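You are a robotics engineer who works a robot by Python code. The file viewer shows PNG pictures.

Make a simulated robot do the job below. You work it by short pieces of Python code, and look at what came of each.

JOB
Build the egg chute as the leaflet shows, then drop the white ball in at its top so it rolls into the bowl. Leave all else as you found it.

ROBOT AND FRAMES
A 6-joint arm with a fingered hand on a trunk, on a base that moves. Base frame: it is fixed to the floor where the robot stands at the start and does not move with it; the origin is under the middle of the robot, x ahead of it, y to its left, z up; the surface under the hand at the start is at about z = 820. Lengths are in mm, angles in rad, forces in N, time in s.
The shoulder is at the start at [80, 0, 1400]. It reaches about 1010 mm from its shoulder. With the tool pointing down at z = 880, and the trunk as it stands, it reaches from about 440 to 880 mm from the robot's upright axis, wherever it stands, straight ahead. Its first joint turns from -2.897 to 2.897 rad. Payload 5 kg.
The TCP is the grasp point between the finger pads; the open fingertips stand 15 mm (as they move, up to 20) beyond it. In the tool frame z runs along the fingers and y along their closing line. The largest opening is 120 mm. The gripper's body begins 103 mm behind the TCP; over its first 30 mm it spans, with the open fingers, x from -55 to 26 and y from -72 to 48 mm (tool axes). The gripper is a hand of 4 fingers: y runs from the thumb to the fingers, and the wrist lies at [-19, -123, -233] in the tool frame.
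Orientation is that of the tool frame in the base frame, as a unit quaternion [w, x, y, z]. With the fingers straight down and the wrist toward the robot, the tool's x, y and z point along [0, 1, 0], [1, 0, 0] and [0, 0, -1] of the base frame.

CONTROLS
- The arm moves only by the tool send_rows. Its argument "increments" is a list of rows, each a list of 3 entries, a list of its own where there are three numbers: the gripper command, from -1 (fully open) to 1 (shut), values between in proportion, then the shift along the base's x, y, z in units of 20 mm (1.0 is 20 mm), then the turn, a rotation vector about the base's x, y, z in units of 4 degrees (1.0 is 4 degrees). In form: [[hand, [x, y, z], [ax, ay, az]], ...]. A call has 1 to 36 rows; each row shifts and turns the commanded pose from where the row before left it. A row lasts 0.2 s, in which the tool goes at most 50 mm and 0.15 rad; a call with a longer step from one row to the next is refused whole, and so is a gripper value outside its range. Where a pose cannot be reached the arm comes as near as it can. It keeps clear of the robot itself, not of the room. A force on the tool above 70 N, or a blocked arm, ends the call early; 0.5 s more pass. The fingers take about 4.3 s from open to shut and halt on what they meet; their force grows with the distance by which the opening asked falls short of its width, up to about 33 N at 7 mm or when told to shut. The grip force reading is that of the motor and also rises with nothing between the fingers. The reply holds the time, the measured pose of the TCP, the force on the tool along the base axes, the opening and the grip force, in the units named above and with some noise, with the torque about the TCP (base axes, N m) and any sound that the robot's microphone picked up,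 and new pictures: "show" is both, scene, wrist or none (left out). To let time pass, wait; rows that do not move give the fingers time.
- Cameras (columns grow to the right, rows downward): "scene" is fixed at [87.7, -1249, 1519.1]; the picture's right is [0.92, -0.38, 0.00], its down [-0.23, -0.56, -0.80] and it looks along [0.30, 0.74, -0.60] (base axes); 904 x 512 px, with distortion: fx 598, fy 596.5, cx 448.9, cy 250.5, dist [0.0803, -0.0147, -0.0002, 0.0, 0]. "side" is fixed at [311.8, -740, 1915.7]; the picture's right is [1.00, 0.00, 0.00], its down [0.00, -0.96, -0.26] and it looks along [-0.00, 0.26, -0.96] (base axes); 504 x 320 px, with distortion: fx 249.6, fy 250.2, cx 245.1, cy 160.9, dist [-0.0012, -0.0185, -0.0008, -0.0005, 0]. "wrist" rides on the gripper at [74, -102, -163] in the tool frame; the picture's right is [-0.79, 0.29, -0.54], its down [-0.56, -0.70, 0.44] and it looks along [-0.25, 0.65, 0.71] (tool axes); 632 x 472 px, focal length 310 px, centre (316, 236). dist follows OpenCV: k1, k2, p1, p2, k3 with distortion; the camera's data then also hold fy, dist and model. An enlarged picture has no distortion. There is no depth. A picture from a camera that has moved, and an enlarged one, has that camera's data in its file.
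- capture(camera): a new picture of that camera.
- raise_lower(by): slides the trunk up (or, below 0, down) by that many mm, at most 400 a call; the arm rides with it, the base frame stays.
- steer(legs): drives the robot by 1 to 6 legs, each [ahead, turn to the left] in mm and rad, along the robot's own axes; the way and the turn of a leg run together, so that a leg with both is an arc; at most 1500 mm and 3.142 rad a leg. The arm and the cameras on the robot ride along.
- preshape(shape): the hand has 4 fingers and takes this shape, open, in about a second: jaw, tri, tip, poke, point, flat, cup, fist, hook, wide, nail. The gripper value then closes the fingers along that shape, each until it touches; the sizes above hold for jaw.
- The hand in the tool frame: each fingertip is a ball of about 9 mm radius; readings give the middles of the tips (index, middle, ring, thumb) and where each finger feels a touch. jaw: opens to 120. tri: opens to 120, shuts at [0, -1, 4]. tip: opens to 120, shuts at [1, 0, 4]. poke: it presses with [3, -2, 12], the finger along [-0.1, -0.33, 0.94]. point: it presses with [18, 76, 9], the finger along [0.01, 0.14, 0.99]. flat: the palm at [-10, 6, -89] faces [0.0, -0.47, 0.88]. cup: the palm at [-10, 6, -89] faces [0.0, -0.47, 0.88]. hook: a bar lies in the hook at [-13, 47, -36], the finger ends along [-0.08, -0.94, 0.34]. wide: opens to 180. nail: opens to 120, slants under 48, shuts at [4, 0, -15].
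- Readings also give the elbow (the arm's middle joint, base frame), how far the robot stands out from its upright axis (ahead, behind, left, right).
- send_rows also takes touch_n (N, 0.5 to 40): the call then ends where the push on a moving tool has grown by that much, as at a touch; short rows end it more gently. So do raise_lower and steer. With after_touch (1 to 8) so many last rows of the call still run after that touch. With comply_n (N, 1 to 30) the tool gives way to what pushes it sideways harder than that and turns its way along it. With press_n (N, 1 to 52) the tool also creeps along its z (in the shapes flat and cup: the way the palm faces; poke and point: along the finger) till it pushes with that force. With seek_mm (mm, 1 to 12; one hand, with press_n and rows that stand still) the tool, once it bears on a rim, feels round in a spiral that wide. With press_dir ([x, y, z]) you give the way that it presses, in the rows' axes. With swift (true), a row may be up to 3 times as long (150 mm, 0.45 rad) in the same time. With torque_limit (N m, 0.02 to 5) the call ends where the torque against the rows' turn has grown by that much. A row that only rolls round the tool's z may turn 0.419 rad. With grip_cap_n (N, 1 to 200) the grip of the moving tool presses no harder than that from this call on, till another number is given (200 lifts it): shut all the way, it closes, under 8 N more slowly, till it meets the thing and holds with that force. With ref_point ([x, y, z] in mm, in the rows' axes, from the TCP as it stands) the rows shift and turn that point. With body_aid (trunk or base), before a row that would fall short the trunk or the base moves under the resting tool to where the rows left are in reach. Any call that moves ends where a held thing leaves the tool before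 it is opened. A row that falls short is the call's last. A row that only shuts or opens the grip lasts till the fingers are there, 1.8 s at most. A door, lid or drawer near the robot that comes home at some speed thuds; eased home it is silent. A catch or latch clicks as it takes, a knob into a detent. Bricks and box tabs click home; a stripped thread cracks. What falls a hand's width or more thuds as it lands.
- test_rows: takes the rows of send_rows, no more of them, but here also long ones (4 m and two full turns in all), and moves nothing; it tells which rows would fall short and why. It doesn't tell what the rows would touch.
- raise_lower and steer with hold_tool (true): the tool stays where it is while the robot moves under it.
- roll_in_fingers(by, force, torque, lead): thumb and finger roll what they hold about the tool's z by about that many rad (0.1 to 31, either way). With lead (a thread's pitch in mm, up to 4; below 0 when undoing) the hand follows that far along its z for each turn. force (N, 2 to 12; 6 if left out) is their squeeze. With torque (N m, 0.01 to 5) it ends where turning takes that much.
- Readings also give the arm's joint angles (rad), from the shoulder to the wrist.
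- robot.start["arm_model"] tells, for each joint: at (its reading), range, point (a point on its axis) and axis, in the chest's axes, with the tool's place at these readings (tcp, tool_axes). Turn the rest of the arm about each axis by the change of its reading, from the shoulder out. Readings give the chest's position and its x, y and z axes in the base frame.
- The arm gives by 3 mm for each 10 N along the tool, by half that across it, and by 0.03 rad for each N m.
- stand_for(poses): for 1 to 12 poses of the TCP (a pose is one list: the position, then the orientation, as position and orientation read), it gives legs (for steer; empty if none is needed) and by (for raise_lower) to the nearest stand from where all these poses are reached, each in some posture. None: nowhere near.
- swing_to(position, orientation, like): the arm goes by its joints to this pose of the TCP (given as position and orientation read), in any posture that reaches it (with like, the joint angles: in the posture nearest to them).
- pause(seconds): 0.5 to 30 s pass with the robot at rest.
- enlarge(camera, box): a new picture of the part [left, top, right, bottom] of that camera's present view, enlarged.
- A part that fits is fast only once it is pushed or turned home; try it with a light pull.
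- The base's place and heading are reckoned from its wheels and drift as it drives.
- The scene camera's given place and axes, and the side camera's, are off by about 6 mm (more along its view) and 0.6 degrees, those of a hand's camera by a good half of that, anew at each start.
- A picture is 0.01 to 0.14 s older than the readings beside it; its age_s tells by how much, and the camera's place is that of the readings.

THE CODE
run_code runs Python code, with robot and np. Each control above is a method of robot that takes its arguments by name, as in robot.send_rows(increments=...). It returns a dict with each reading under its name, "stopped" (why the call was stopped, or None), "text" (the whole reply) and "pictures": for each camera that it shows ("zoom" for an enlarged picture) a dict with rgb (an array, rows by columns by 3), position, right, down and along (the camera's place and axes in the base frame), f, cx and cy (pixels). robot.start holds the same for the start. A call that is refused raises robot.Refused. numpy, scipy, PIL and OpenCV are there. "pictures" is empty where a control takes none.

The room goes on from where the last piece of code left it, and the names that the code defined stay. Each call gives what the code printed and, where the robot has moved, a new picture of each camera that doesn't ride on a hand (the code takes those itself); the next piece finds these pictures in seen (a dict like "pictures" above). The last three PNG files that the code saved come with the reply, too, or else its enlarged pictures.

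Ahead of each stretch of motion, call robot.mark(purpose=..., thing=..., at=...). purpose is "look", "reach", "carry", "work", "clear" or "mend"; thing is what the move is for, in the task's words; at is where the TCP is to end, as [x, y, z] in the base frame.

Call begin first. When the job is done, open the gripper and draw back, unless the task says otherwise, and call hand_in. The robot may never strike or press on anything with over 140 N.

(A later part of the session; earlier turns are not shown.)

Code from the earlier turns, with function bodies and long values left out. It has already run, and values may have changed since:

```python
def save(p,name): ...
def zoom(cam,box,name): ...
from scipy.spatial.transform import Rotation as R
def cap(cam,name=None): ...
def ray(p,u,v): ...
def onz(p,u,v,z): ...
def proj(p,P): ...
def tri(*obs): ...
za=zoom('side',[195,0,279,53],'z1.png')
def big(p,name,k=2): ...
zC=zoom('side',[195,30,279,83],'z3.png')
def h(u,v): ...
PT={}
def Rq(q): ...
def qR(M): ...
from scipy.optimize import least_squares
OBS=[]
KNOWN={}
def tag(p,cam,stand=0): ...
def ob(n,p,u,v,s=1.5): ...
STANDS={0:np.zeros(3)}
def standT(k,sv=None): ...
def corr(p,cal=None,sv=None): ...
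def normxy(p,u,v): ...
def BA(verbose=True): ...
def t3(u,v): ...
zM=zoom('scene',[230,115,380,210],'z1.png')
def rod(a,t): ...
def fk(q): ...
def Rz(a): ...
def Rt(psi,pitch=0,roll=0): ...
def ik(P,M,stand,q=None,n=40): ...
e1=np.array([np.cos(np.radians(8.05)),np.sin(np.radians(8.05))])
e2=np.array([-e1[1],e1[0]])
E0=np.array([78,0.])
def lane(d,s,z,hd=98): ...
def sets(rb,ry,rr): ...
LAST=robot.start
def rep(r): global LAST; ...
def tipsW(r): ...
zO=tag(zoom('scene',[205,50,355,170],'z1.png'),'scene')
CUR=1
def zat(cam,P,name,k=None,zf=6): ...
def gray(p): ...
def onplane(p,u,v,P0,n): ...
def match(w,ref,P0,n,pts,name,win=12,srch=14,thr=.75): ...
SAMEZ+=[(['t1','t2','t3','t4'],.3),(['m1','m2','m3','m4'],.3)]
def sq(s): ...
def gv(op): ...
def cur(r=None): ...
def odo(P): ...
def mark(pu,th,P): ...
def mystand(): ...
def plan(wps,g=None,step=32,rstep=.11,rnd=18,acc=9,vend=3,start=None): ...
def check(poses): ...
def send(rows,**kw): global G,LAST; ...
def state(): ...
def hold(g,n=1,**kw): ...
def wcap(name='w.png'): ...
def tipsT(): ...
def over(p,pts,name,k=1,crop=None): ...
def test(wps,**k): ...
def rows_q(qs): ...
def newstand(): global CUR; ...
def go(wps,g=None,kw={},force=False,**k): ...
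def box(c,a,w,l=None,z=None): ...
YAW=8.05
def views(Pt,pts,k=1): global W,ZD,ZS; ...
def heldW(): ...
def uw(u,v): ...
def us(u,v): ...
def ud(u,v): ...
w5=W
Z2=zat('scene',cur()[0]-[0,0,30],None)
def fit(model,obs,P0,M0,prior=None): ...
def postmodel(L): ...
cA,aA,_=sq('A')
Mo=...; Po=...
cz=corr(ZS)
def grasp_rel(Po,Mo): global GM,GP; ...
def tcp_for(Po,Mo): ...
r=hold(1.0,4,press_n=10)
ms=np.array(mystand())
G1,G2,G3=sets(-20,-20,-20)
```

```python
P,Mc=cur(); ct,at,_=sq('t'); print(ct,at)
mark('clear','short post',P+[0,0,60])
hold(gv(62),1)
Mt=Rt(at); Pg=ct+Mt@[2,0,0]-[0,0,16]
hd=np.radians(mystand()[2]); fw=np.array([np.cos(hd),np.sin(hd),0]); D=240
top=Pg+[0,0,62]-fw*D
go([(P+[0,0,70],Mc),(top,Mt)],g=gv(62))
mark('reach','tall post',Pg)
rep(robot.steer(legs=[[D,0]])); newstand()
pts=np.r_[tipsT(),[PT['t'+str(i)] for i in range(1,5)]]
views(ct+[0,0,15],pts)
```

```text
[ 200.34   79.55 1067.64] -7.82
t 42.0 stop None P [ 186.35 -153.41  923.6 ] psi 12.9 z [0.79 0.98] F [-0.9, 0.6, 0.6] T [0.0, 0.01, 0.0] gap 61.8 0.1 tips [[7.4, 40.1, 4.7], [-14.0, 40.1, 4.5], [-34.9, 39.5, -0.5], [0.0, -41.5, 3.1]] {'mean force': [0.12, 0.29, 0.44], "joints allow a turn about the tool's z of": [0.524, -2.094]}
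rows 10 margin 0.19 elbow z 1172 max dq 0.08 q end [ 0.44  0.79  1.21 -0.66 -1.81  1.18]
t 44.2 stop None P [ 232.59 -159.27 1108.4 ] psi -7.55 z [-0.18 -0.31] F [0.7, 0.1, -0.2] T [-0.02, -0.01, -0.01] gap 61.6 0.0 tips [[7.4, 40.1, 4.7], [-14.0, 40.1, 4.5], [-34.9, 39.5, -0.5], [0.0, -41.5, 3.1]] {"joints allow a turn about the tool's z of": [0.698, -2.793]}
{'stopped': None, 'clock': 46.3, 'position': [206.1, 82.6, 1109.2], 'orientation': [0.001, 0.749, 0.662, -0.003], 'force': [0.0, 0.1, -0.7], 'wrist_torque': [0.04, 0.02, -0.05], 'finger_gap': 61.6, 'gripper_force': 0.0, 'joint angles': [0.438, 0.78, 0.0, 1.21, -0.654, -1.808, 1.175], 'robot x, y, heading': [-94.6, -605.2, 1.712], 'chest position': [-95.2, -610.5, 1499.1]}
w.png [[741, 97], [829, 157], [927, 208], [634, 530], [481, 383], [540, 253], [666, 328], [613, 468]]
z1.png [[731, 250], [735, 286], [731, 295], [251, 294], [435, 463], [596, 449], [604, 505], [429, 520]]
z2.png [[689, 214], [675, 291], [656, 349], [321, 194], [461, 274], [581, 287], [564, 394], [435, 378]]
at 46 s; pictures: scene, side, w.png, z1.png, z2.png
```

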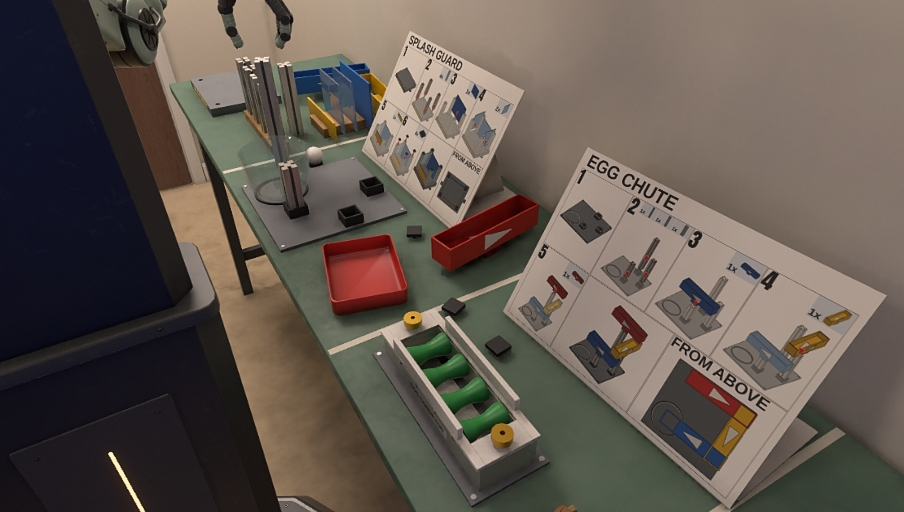

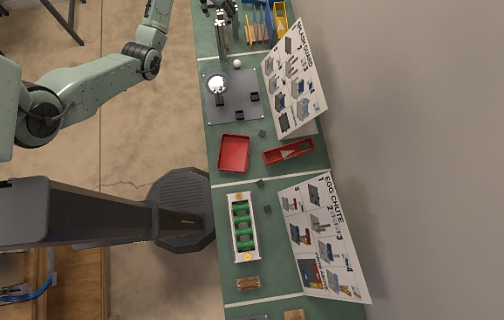

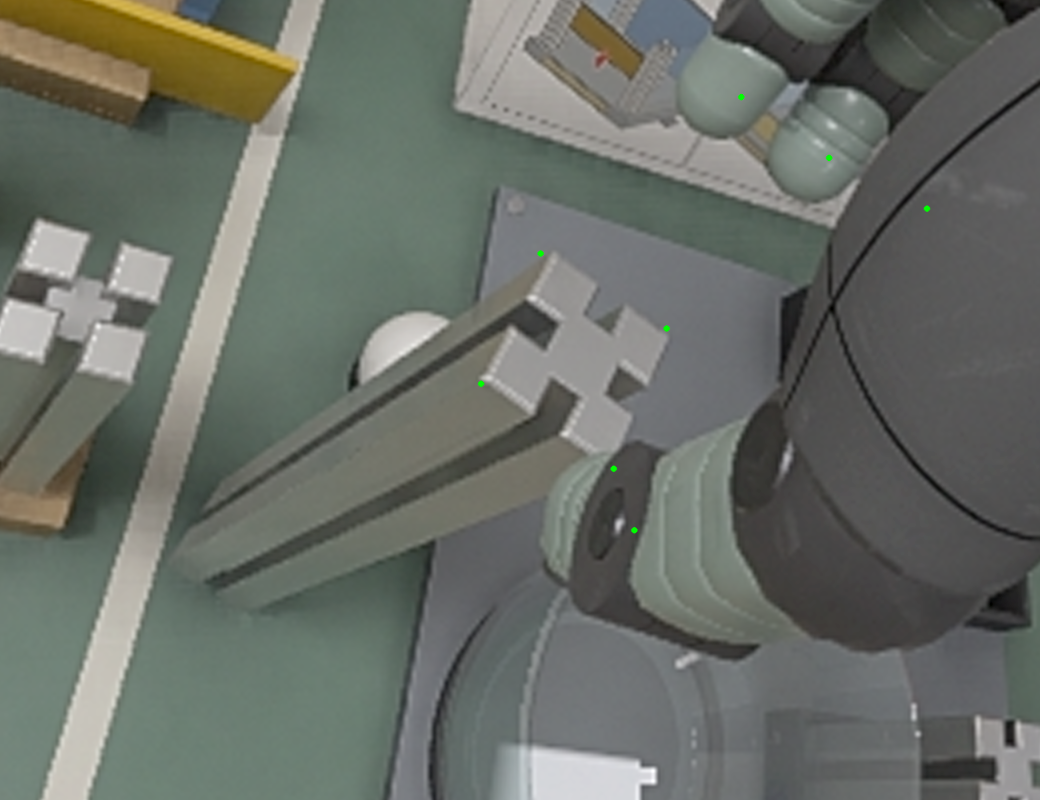

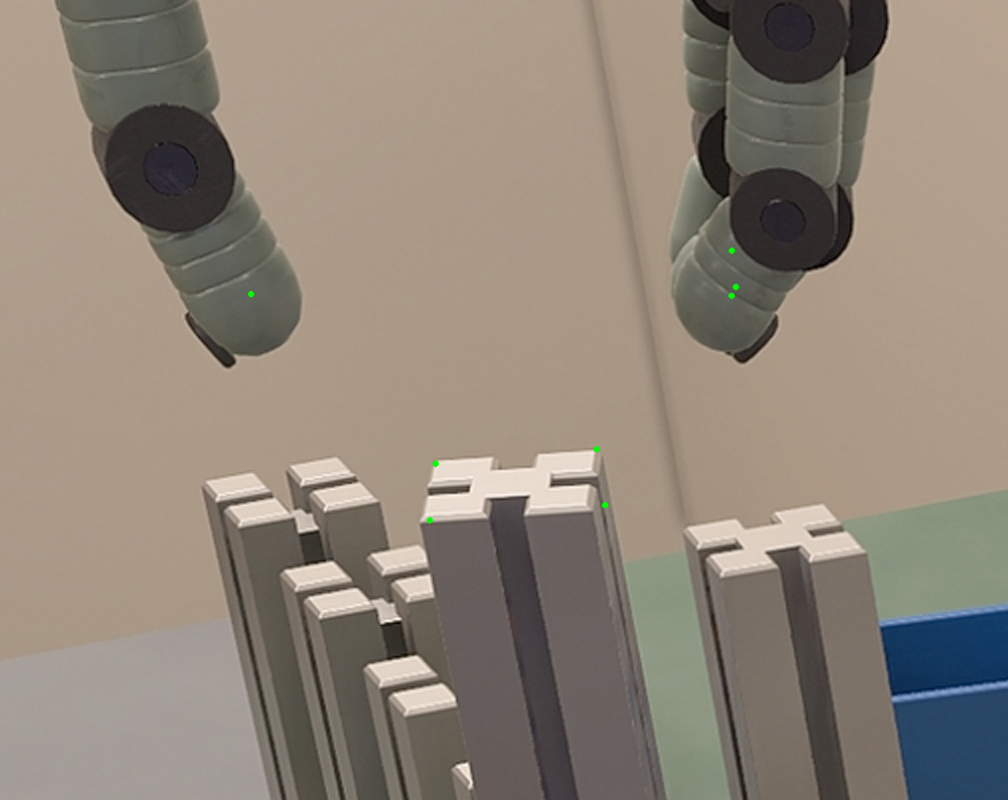

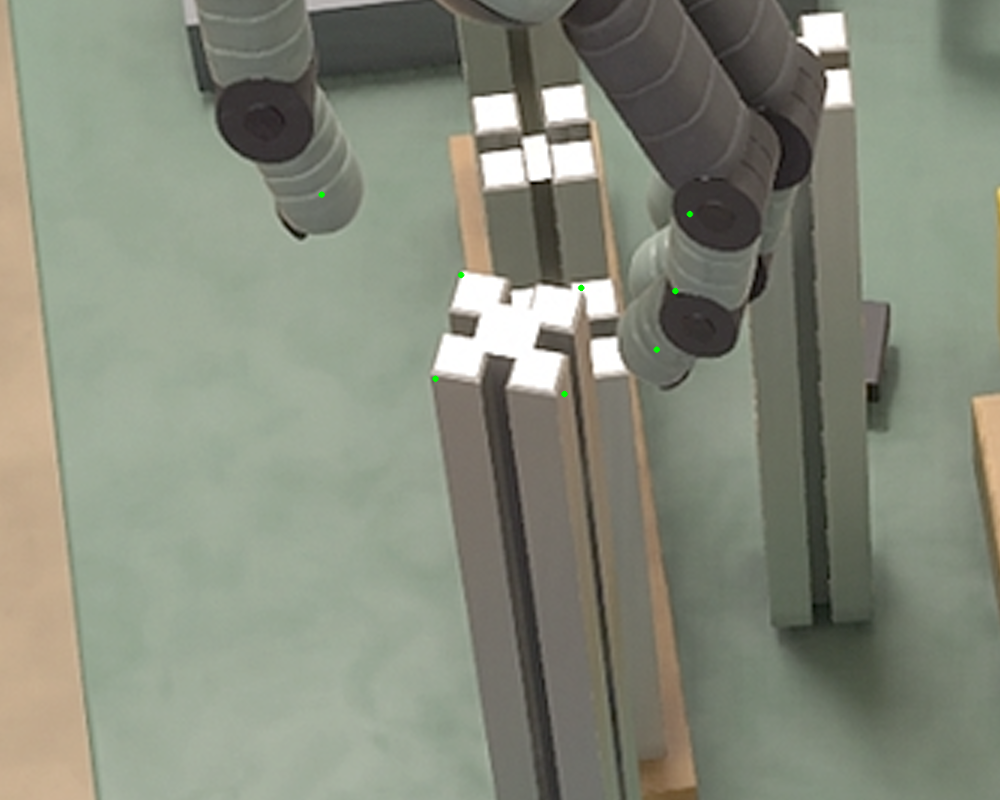

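```python
w6=W
for k,uv in {'t1':(480,383),'t2':(551,250),'t3':(672,333),'yp1':(298,65),'rivFR':(516,205)}.items(): ob(k,w6,*uw(*uv),.7)
for k,uv in {'t1':(431,463),'t2':(600,450),'t3':(594,513),'t4':(420,522)}.items(): ob(k,ZS,*us(*uv),1)
for k,uv in {'t1':(460,270),'t2':(584,289),'t3':(557,398),'t4':(433,378)}.items(): ob(k,ZD,*ud(*uv),.7)
OBS[:]=[o for o in OBS if not(o[0] in('t1','t2','t3','t4') and (o[1] is zO or o[1] is za))]
tp=tipsW(LAST)
ob('th6',ZS,*us(250,303),2); ob('th6',ZD,*ud(322,195),1.5); KNOWN['th6']=(tp[3],.7,CUR)
BA()
ct,at,_=sq('t'); print(ct,at,cur()[0])
Mt=Rt(at+4.5); Pg=ct+Mt@[1.6,0,0]-[0,0,17]
mark('reach','tall post',Pg)
go([(Pg,Mt)],g=gv(46),step=14,acc=5)
r=hold(1.0,1)
grasp_rel(ct-[0,0,250],Rz(at)); HELD=(postmodel(250)-GP)@GM
views(ct-[0,0,15],heldW())
```

```text
scene [0.74 0.18 8.6 ] [ 0.06 -0.5   0.13]
side [-1.61 -1.19 -2.71] [-0.35 -0.02  0.02]
wrist [-1.45  1.38 -5.33] [-0.28 -0.3  -0.09]
stand 1 [-8.91 -4.92] -0.4123036662373682
stand 2 [-9.42 -2.57] -0.6386073706960292
stand 3 [-12.16  -5.11] -0.5765128618966091
stand 4 [-5.03 -5.6 ] -0.11612073921758286
rms 0.5258907157913911 []
[ 199.08   80.35 1067.9 ] -10.53 [ 202.46   76.39 1109.2 ]
rows 7 margin 0.2 elbow z 1225 max dq 0.03 q end [ 0.43  0.74  1.12 -0.64 -1.69  1.25]
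t 47.9 stop None P [ 199.68   84.09 1048.6 ] psi -6.44 z [-0.09 -0.08] F [-0.4, -0.5, 0.3] T [0.03, 0.03, 0.0] gap 45.6 0.1 tips [[7.7, 32.0, 4.7], [-14.2, 33.0, 5.6], [-35.4, 31.5, 0.5], [-0.1, -32.1, 3.9]] {"joints allow a turn about the tool's z of": [0.524, -2.618]}
t 49.5 stop None P [ 199.88   84.49 1048.3 ] psi -6.44 z [-0.09 -0.08] F [0.4, 0.4, 0.1] T [0.02, -0.03, 0.01] gap 22.8 32.8 tips [[7.9, 21.3, 5.6], [-14.6, 21.0, 4.6], [-34.9, 16.2, 0.4], [0.5, -21.2, 3.3]] {'mean force': [0.21, -0.14, 0.25], 'touch': [[7.3, 16.5, 5.5], [-13.0, 14.0, 5.3], None, [0.4, -14.9, 2.2]], "joints allow a turn about the tool's z of": [0.524, -2.618]}
w.png [[701, 284], [767, 138], [903, 245], [854, 398], [239, 541], [297, 450], [378, 502], [324, 594]]
z1.png [[396, 296], [569, 283], [563, 341], [387, 354], [646, 1539], [800, 1524], [799, 1596], [643, 1612]]
z2.png [[441, 271], [568, 291], [541, 396], [413, 376], [541, 976], [644, 993], [623, 1082], [519, 1065]]
at 50 s; pictures: scene, side, w.png, z1.png, z2.png
```

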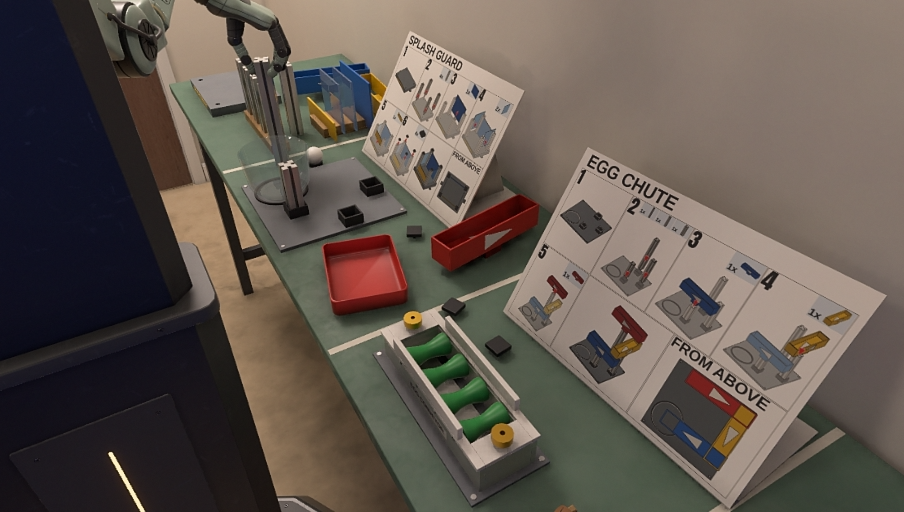

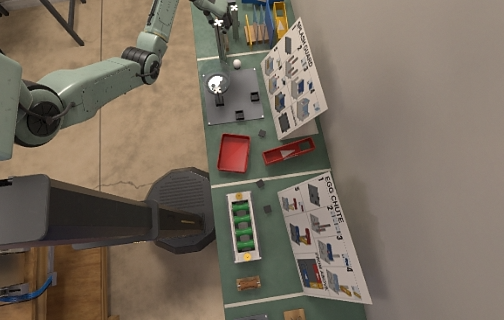

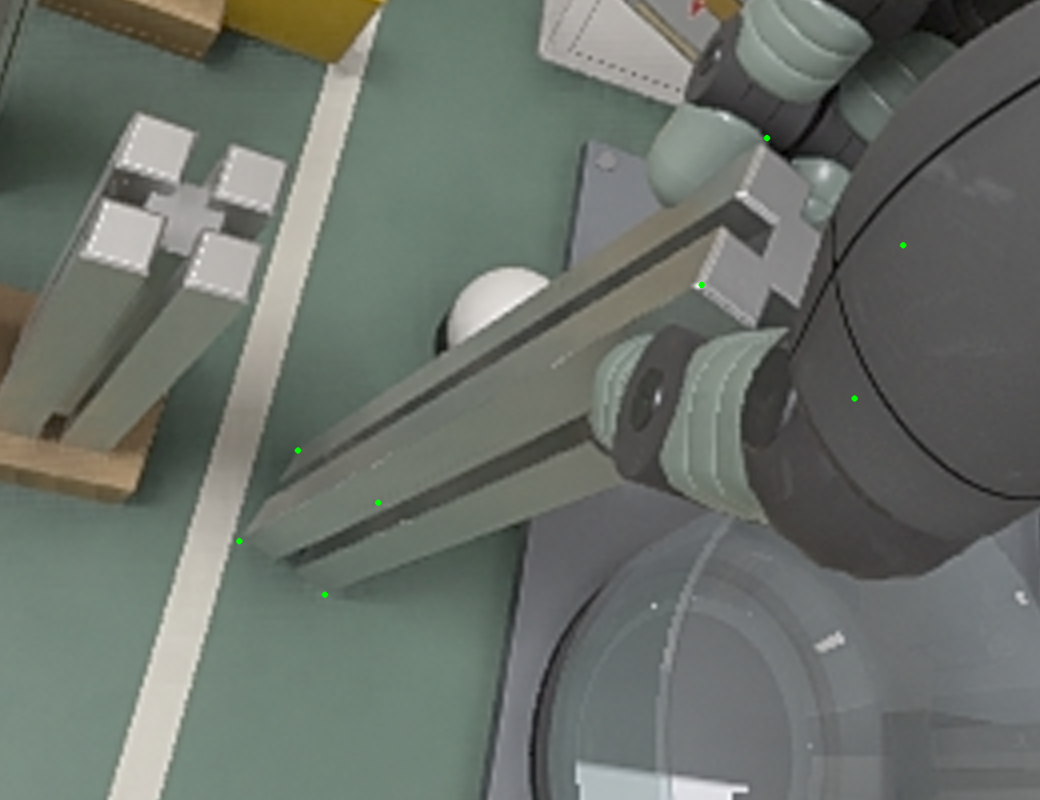

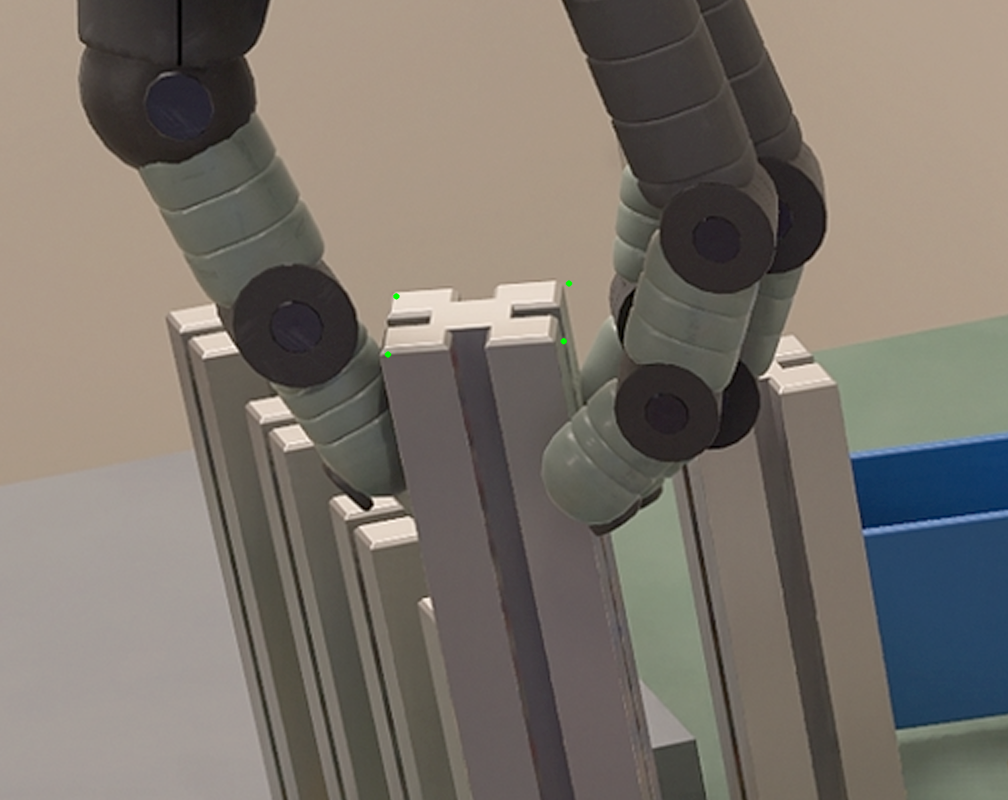

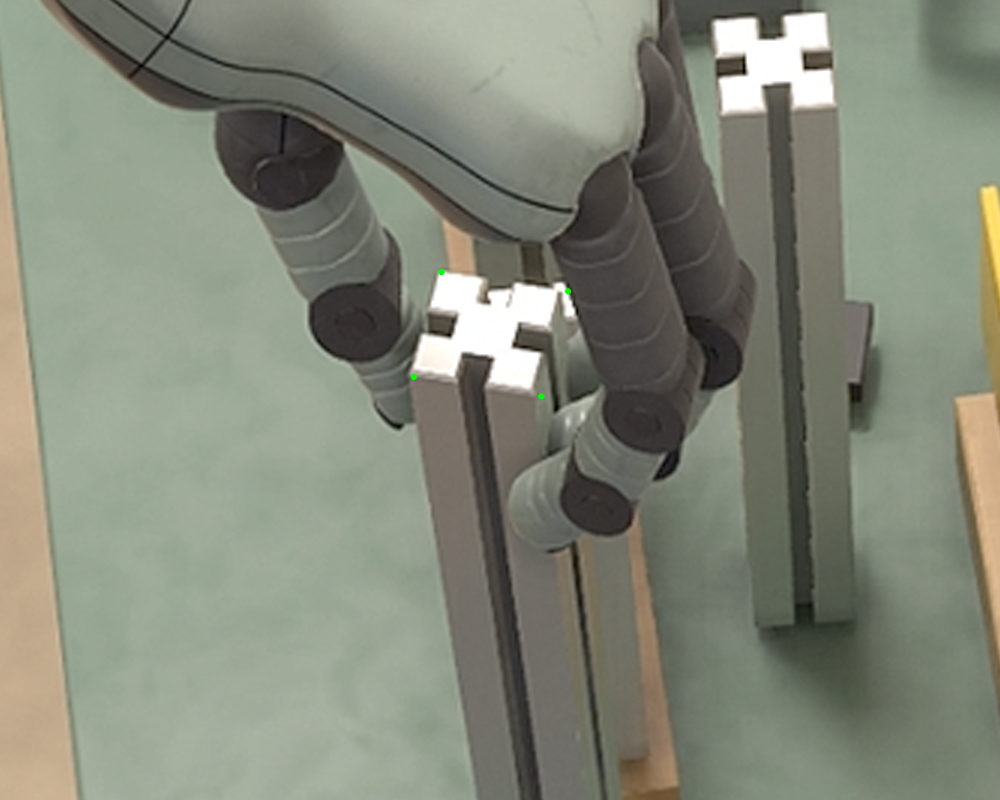

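```python
P,Mc=cur(); cC,_,_=sq('C'); Ph,Mh=tcp_for(cC+[0,0,14],Rz(YAW))
mark('carry','tall post',Ph-[0,0,35])
go([(P+[0,0,65],Mc),(P+[95,-75,98],Rt(4)),(Ph+[0,0,35],Mh),(Ph,Mh)],step=24,acc=6,rnd=14)
names=[s+str(i) for s in 'BC' for i in range(1,5)]
views(cC+[0,0,10],np.r_[heldW(),[PT['C'+str(i)] for i in range(1,5)]])
```

```text
rows 20 margin 0.2 elbow z 1150 max dq 0.07 q end [ 0.91  0.45  1.78 -0.34 -1.67  0.46]
t 53.9 stop None P [ 354.25 -126.32 1092.9 ] psi 12.22 z [-0.16 -0.02] F [0.7, -0.1, -2.2] T [0.02, 0.0, -0.02] gap 22.0 33.3 tips [[6.7, 22.4, 5.4], [-14.6, 21.0, 4.6], [-34.9, 16.2, 0.4], [0.5, -21.2, 3.3]] {'touch': [[8.3, 15.8, 4.5], [-12.7, 13.9, 4.7], None, [-1.0, -15.1, 3.4]], "joints allow a turn about the tool's z of": [0.873, -2.094]}
w.png [[689, 291], [755, 144], [892, 251], [842, 405], [234, 544], [292, 453], [373, 505], [319, 597], [204, 555], [283, 439], [383, 503], [314, 622]]
z1.png [[241, -980], [413, -1014], [489, -958], [315, -923], [386, 375], [537, 333], [606, 404], [453, 447], [366, 431], [564, 376], [655, 467], [453, 525]]
z2.png [[456, -282], [597, -299], [620, -177], [477, -159], [427, 346], [539, 331], [557, 433], [444, 447], [410, 360], [557, 342], [582, 472], [432, 490]]
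at 54 s; pictures: scene, side, w.png, z1.png, z2.png
```

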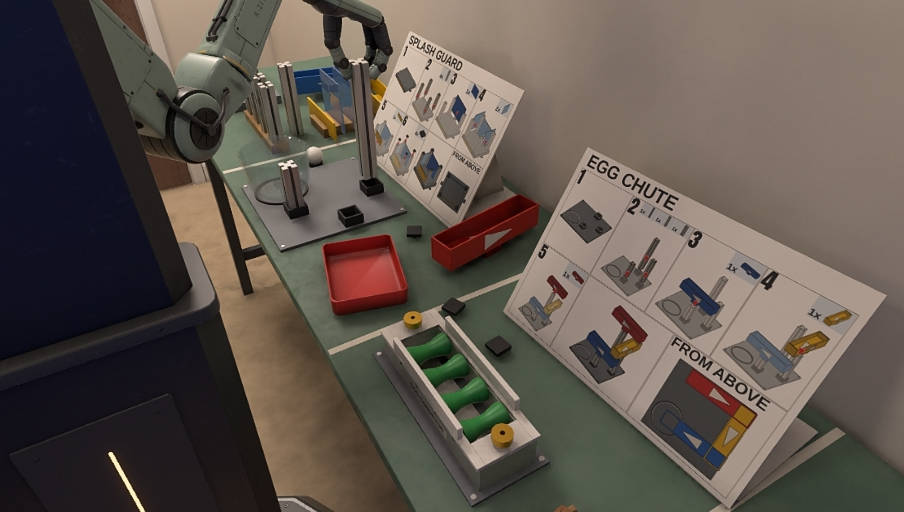

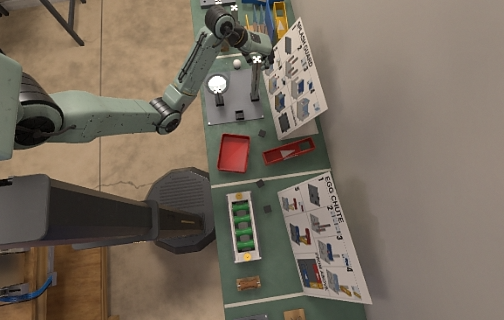

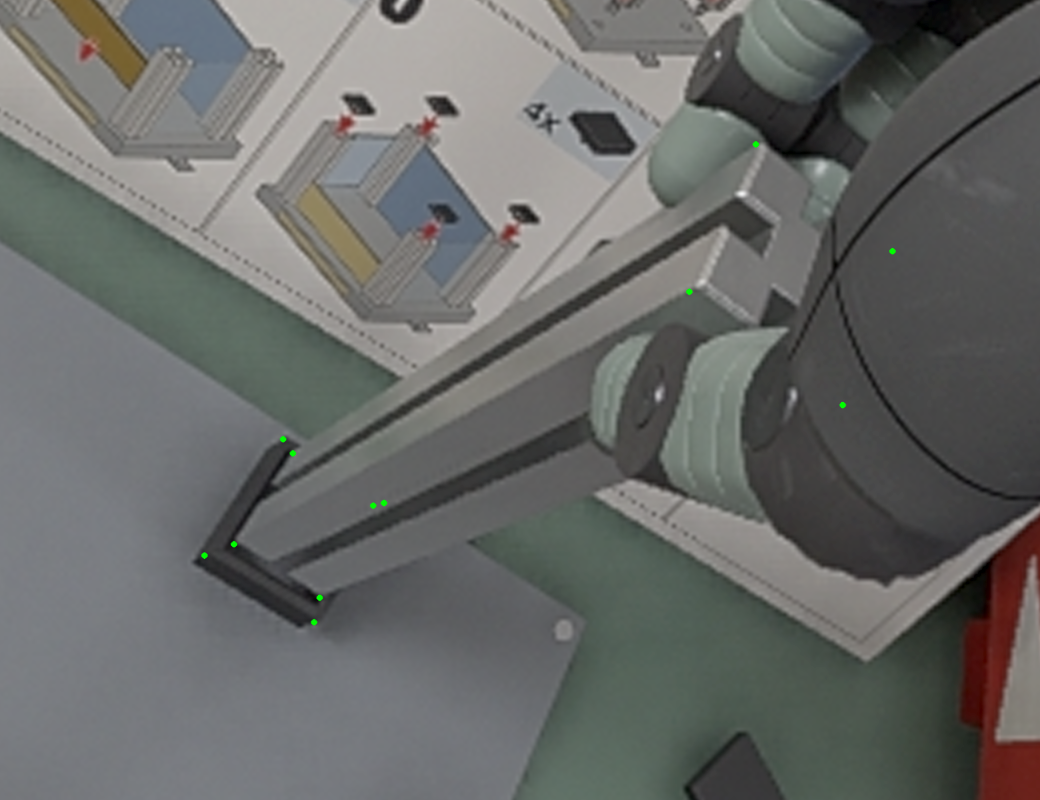

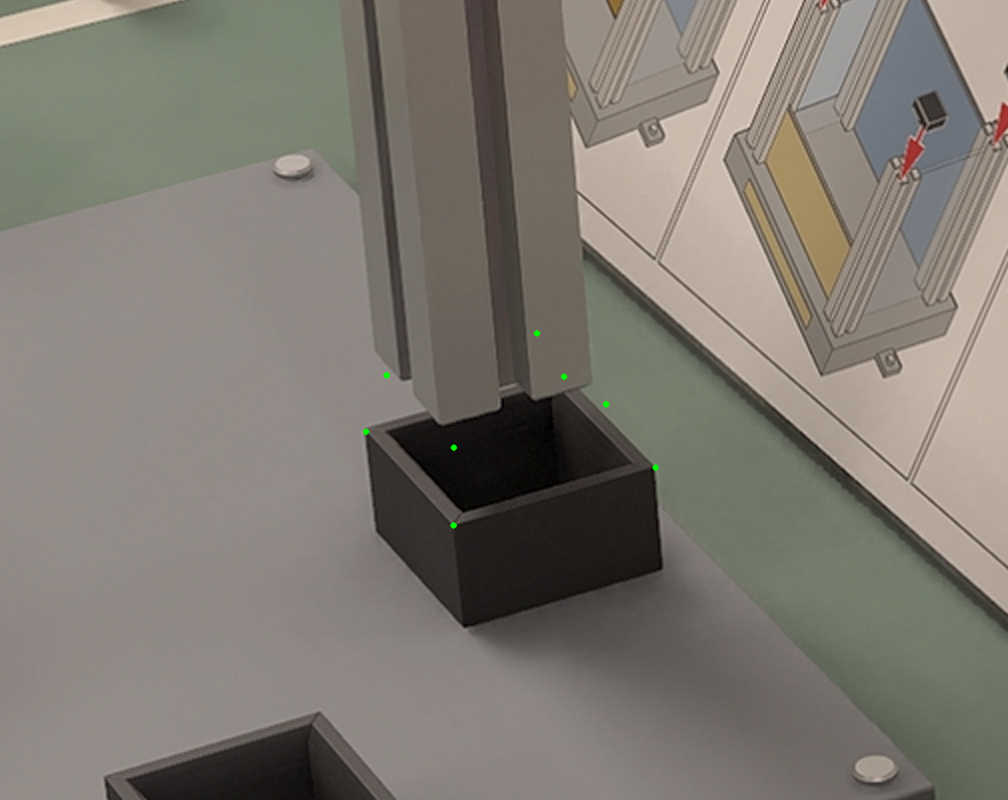

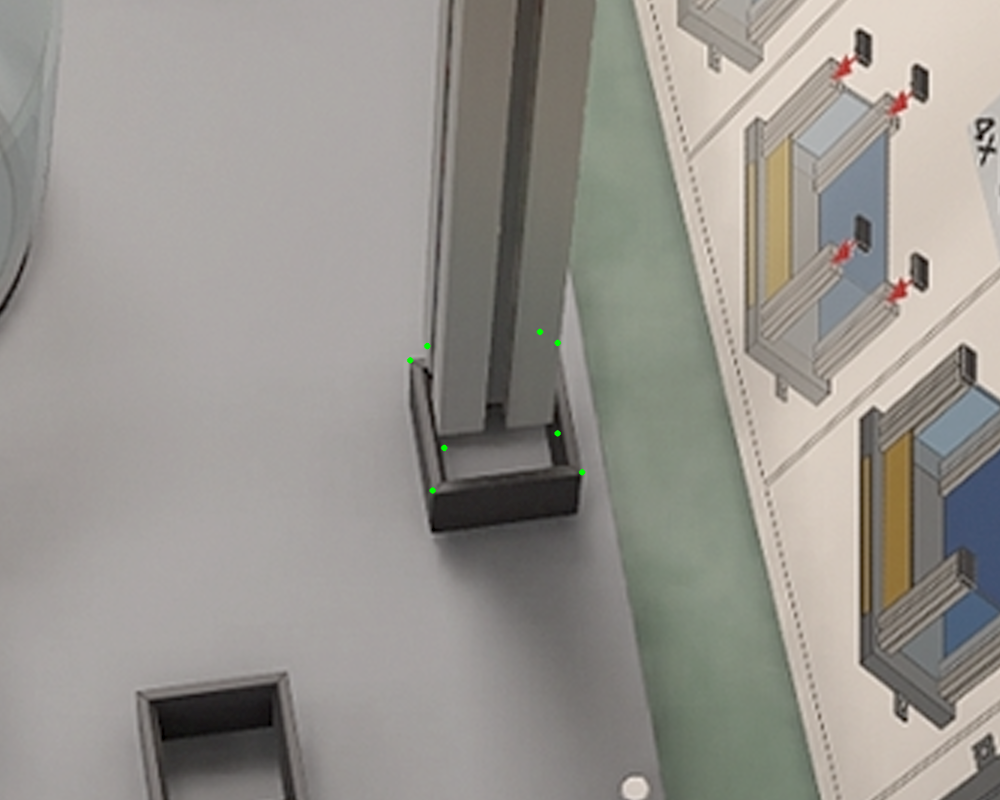

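```python
newstand(); w7=W; w7['stand']=CUR
for k,uv in {'C2':(286,433),'C4':(318,614),'Cb4':(302,628),'rivR':(564,630),'cap2':(745,731)}.items(): ob(k,w7,*uw(*uv),.7)
ob('h7b4',ZS,*us(438,425),1); ob('h7b4',ZD,*ud(438,436),1); ob('h7b4',w7,*uw(323,597),1)
BA(False); cC,aC,_=sq('C'); print(cC,aC,STANDS[CUR],cur()[0])
Po,Mo=fit(postmodel(250),[(7,ZS,us(438,425)),(6,ZS,us(591,383)),(4,ZS,us(374,352)),(7,ZD,ud(438,436)),(6,ZD,ud(552,423)),(0,w7,uw(693,286)),(1,w7,uw(762,142)),(4,w7,uw(237,543)),(7,w7,uw(323,597))],cC+[0,0,12],Rz(8))
print(Po-cC)
```

```text
[ 355.87 -130.55  849.89] 8.16 [-5.96 -6.11 -0.  ] [ 352.44 -126.01 1092.9 ]
fit [ 352.45 -129.9   867.38] yaw 7.43 lean [-0.48  0.13] res [0.29 0.8  0.71 1.07 0.95 0.58 0.84 0.99 0.36]
[-3.42  0.65 17.48]
at 54 s; pictures: none, as the robot has not moved
```

```python
grasp_rel(Po,Mo)
mark('carry','tall post',tcp_for(cC-[0,0,21],Rz(YAW))[0])
go([tcp_for(cC+[0,0,7],Rz(YAW)),tcp_for(cC-[0,0,27],Rz(YAW))],step=4.5,rstep=.035,rnd=2,acc=3,kw=dict(touch_n=8))
print('bottom z',cur()[0][2]-GP[2])
HELD=(postmodel(250)-GP)@GM
views(cC+[0,0,20],heldW())
```

```text
rows 12 margin 0.35 elbow z 1141 max dq 0.01 q end [ 0.92  0.4   1.71 -0.32 -1.55  0.48]
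t 57.1 stop stopped in row 12: the force on the tool changed by as much as was asked; the commanded pose now lies on the row's line, as far along as the tool got P [ 358.34 -126.21 1056.6 ] psi 13.38 z [-0.25  0.05] F [0.0, 0.6, -0.3] T [-0.01, 0.07, -0.01] gap 22.2 33.0 tips [[9.1, 21.9, 4.9], [-15.0, 19.9, 4.6], [-34.9, 16.2, 0.4], [1.4, -20.8, 2.9]] {'touch': [[8.1, 15.8, 5.2], [-13.5, 14.2, 4.3], None, [0.5, -14.7, 3.0]], "joints allow a turn about the tool's z of": [1.047, -2.618], 'stopped in row 12': "the force on the tool changed by as much as was asked; the commanded pose now lies on the row's line, as far along as the tool got"}
bottom z 831.0755971043483
w.png [[697, 286], [768, 136], [908, 247], [855, 405], [240, 542], [301, 450], [381, 504], [326, 597]]
z1.png [[269, -745], [437, -781], [513, -724], [343, -686], [421, 567], [568, 523], [637, 594], [488, 640]]
z2.png [[458, -170], [595, -188], [618, -69], [480, -51], [437, 425], [547, 410], [565, 509], [455, 524]]
at 57 s; pictures: scene, side, w.png, z1.png, z2.png
```

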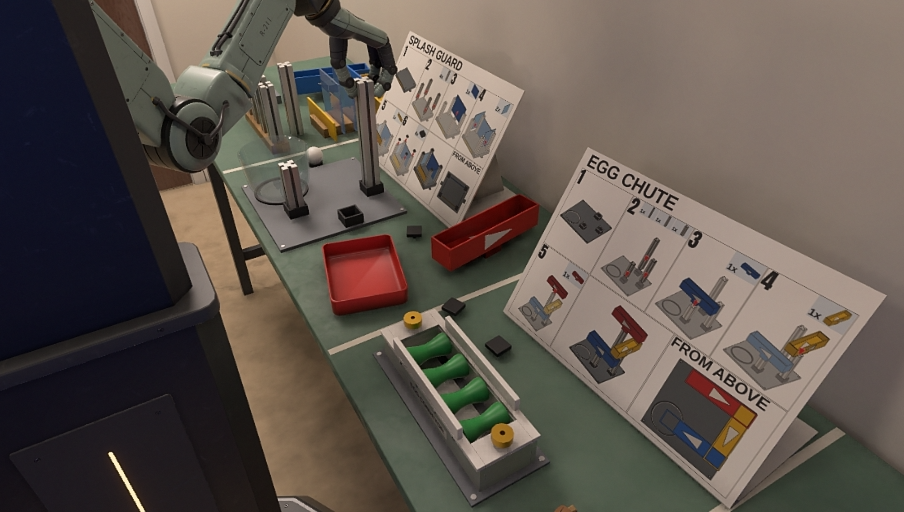

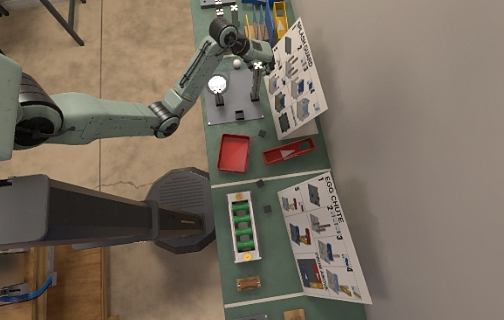

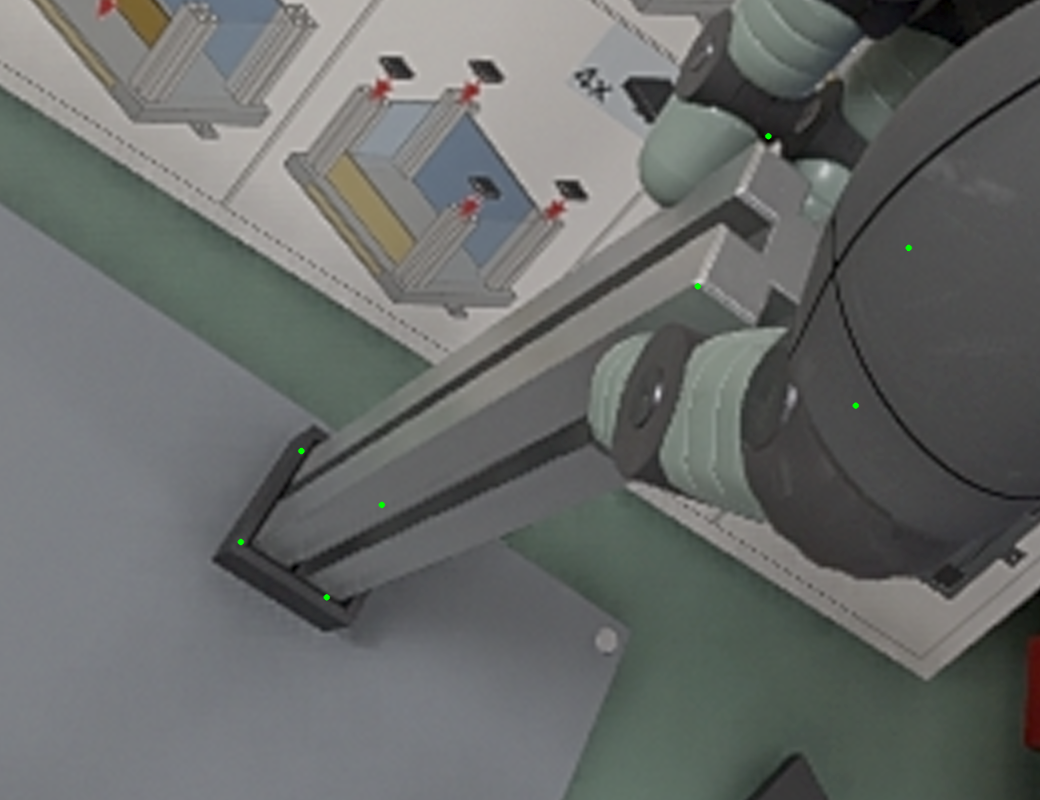

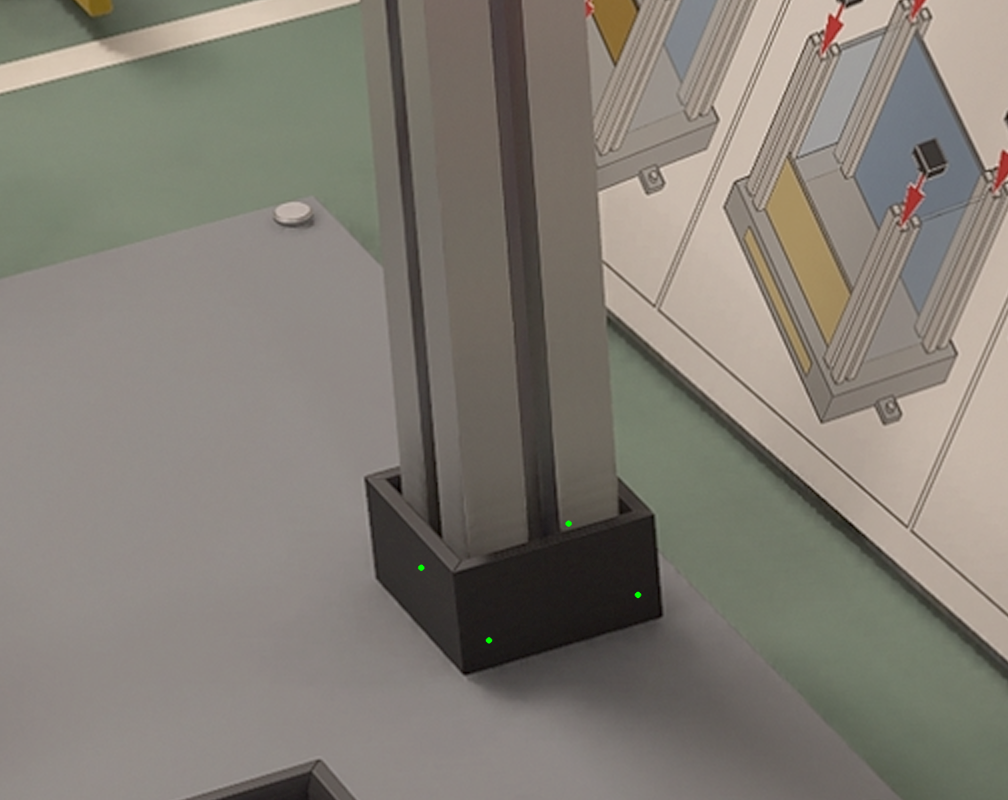

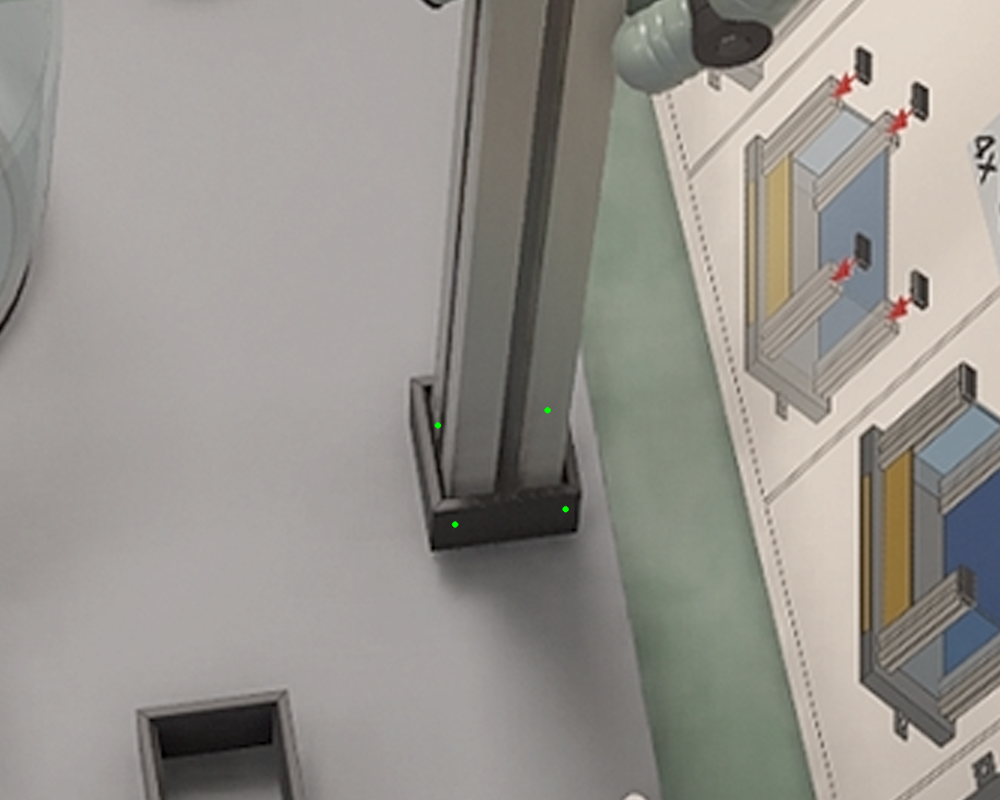

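```python
mark('work','tall post',cur()[0]-[0,0,1])
hold(1.0,4,press_n=8); print('bottom z',cur()[0][2]-GP[2])
P,Mc=cur(); cm,am,_=sq('m'); print(cm,am)
mark('clear','tall post',P+[0,0,62])
hold(gv(62),1)
go([(P+[0,0,62],Mc)],g=gv(62))
Mt=Rt(am+4.5); Pg=cm+Mt@[1.6,0,0]-[0,0,17]
mark('reach','medium post',Pg)
rep(robot.steer(legs=[[270,0]])); newstand()
go([(Pg+[0,0,85],Mt),(Pg+[0,0,52],Mt)],g=gv(62))
pts=np.r_[tipsT(),[PT['m'+str(i)] for i in range(1,5)],[PT['yp1'],PT['yp2'],PT['ball']]]
views(cm+[0,0,15],pts)
```

```text
t 58.0 stop None P [ 358.24 -126.31 1056.2 ] psi 13.22 z [-0.2  0.3] F [-0.1, 0.3, 4.6] T [0.01, 0.09, -0.01] gap 22.2 33.0 tips [[9.1, 21.9, 4.9], [-15.0, 19.9, 4.6], [-34.9, 16.2, 0.4], [1.4, -20.8, 2.9]] {'mean force': [-0.71, -0.23, 4.03], 'touch': [[8.2, 15.4, 4.5], [-14.6, 14.8, 3.9], None, [0.1, -15.4, 2.5]], "joints allow a turn about the tool's z of": [1.047, -2.618]}
bottom z 830.6755971043484
[259.94 229.67 999.71] 4.08
t 60.6 stop None P [ 358.64 -126.11 1056.5 ] psi 13.22 z [-0.27  0.21] F [0.4, 0.2, -0.1] T [-0.02, 0.0, 0.0] gap 61.3 0.0 tips [[6.7, 40.2, 4.5], [-15.3, 39.9, 3.9], [-35.2, 39.6, 0.4], [0.1, -40.6, 2.5]] {'mean force': [-0.28, -0.14, -0.17], "joints allow a turn about the tool's z of": [1.047, -2.618]}
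rows 6 margin 0.3 elbow z 1143 max dq 0.04 q end [ 0.92  0.49  1.8  -0.32 -1.71  0.42]
t 62.0 stop None P [ 358.44 -126.81 1114.9 ] psi 13.22 z [-0.27  0.21] F [0.2, 0.3, -0.4] T [0.02, 0.02, -0.01] gap 61.5 0.1 tips [[6.7, 40.2, 4.5], [-15.3, 39.9, 3.9], [-34.5, 40.9, 0.1], [0.1, -40.6, 2.5]] {"joints allow a turn about the tool's z of": [0.873, -2.094]}
{'stopped': None, 'clock': 64.5, 'position': [326.9, 150.7, 1114.3], 'orientation': [-0.002, 0.62, 0.784, -0.001], 'force': [0.0, 0.3, 0.2], 'wrist_torque': [-0.03, 0.02, -0.02], 'finger_gap': 61.5, 'gripper_force': 0.1, 'joint angles': [0.918, 0.482, 0.0, 1.794, -0.325, -1.702, 0.421], 'robot x, y, heading': [-132.9, -334.0, 1.703], 'chest position': [-132.1, -335.5, 1499.8]}
rows 9 margin 0.31 elbow z 1154 max dq 0.07 q end [ 0.7   0.47  1.56 -0.47 -1.56  0.75]
t 66.5 stop None P [ 260.42  230.11 1035.  ] psi 8.75 z [0. 0.] F [0.3, -0.3, -0.9] T [0.01, 0.01, -0.03] gap 61.5 0.0 tips [[6.7, 40.2, 4.5], [-15.3, 39.9, 3.9], [-34.5, 40.9, 0.1], [0.1, -40.6, 2.5]] {"joints allow a turn about the tool's z of": [1.396, -2.618]}
w.png [[733, 102], [824, 165], [912, 206], [623, 524], [512, 369], [581, 243], [701, 331], [641, 464], [766, 442], [255, 119], [822, 831]]
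z1.png [[672, 270], [708, 299], [744, 307], [285, 343], [423, 458], [566, 435], [606, 482], [456, 507], [1100, 1165], [791, 856], [859, 1551]]
z2.png [[657, -86], [669, -18], [685, 31], [337, -32], [444, 19], [557, 12], [566, 107], [448, 114], [814, 726], [718, 186], [553, 1065]]
at 67 s; pictures: scene, side, w.png, z1.png, z2.png
```

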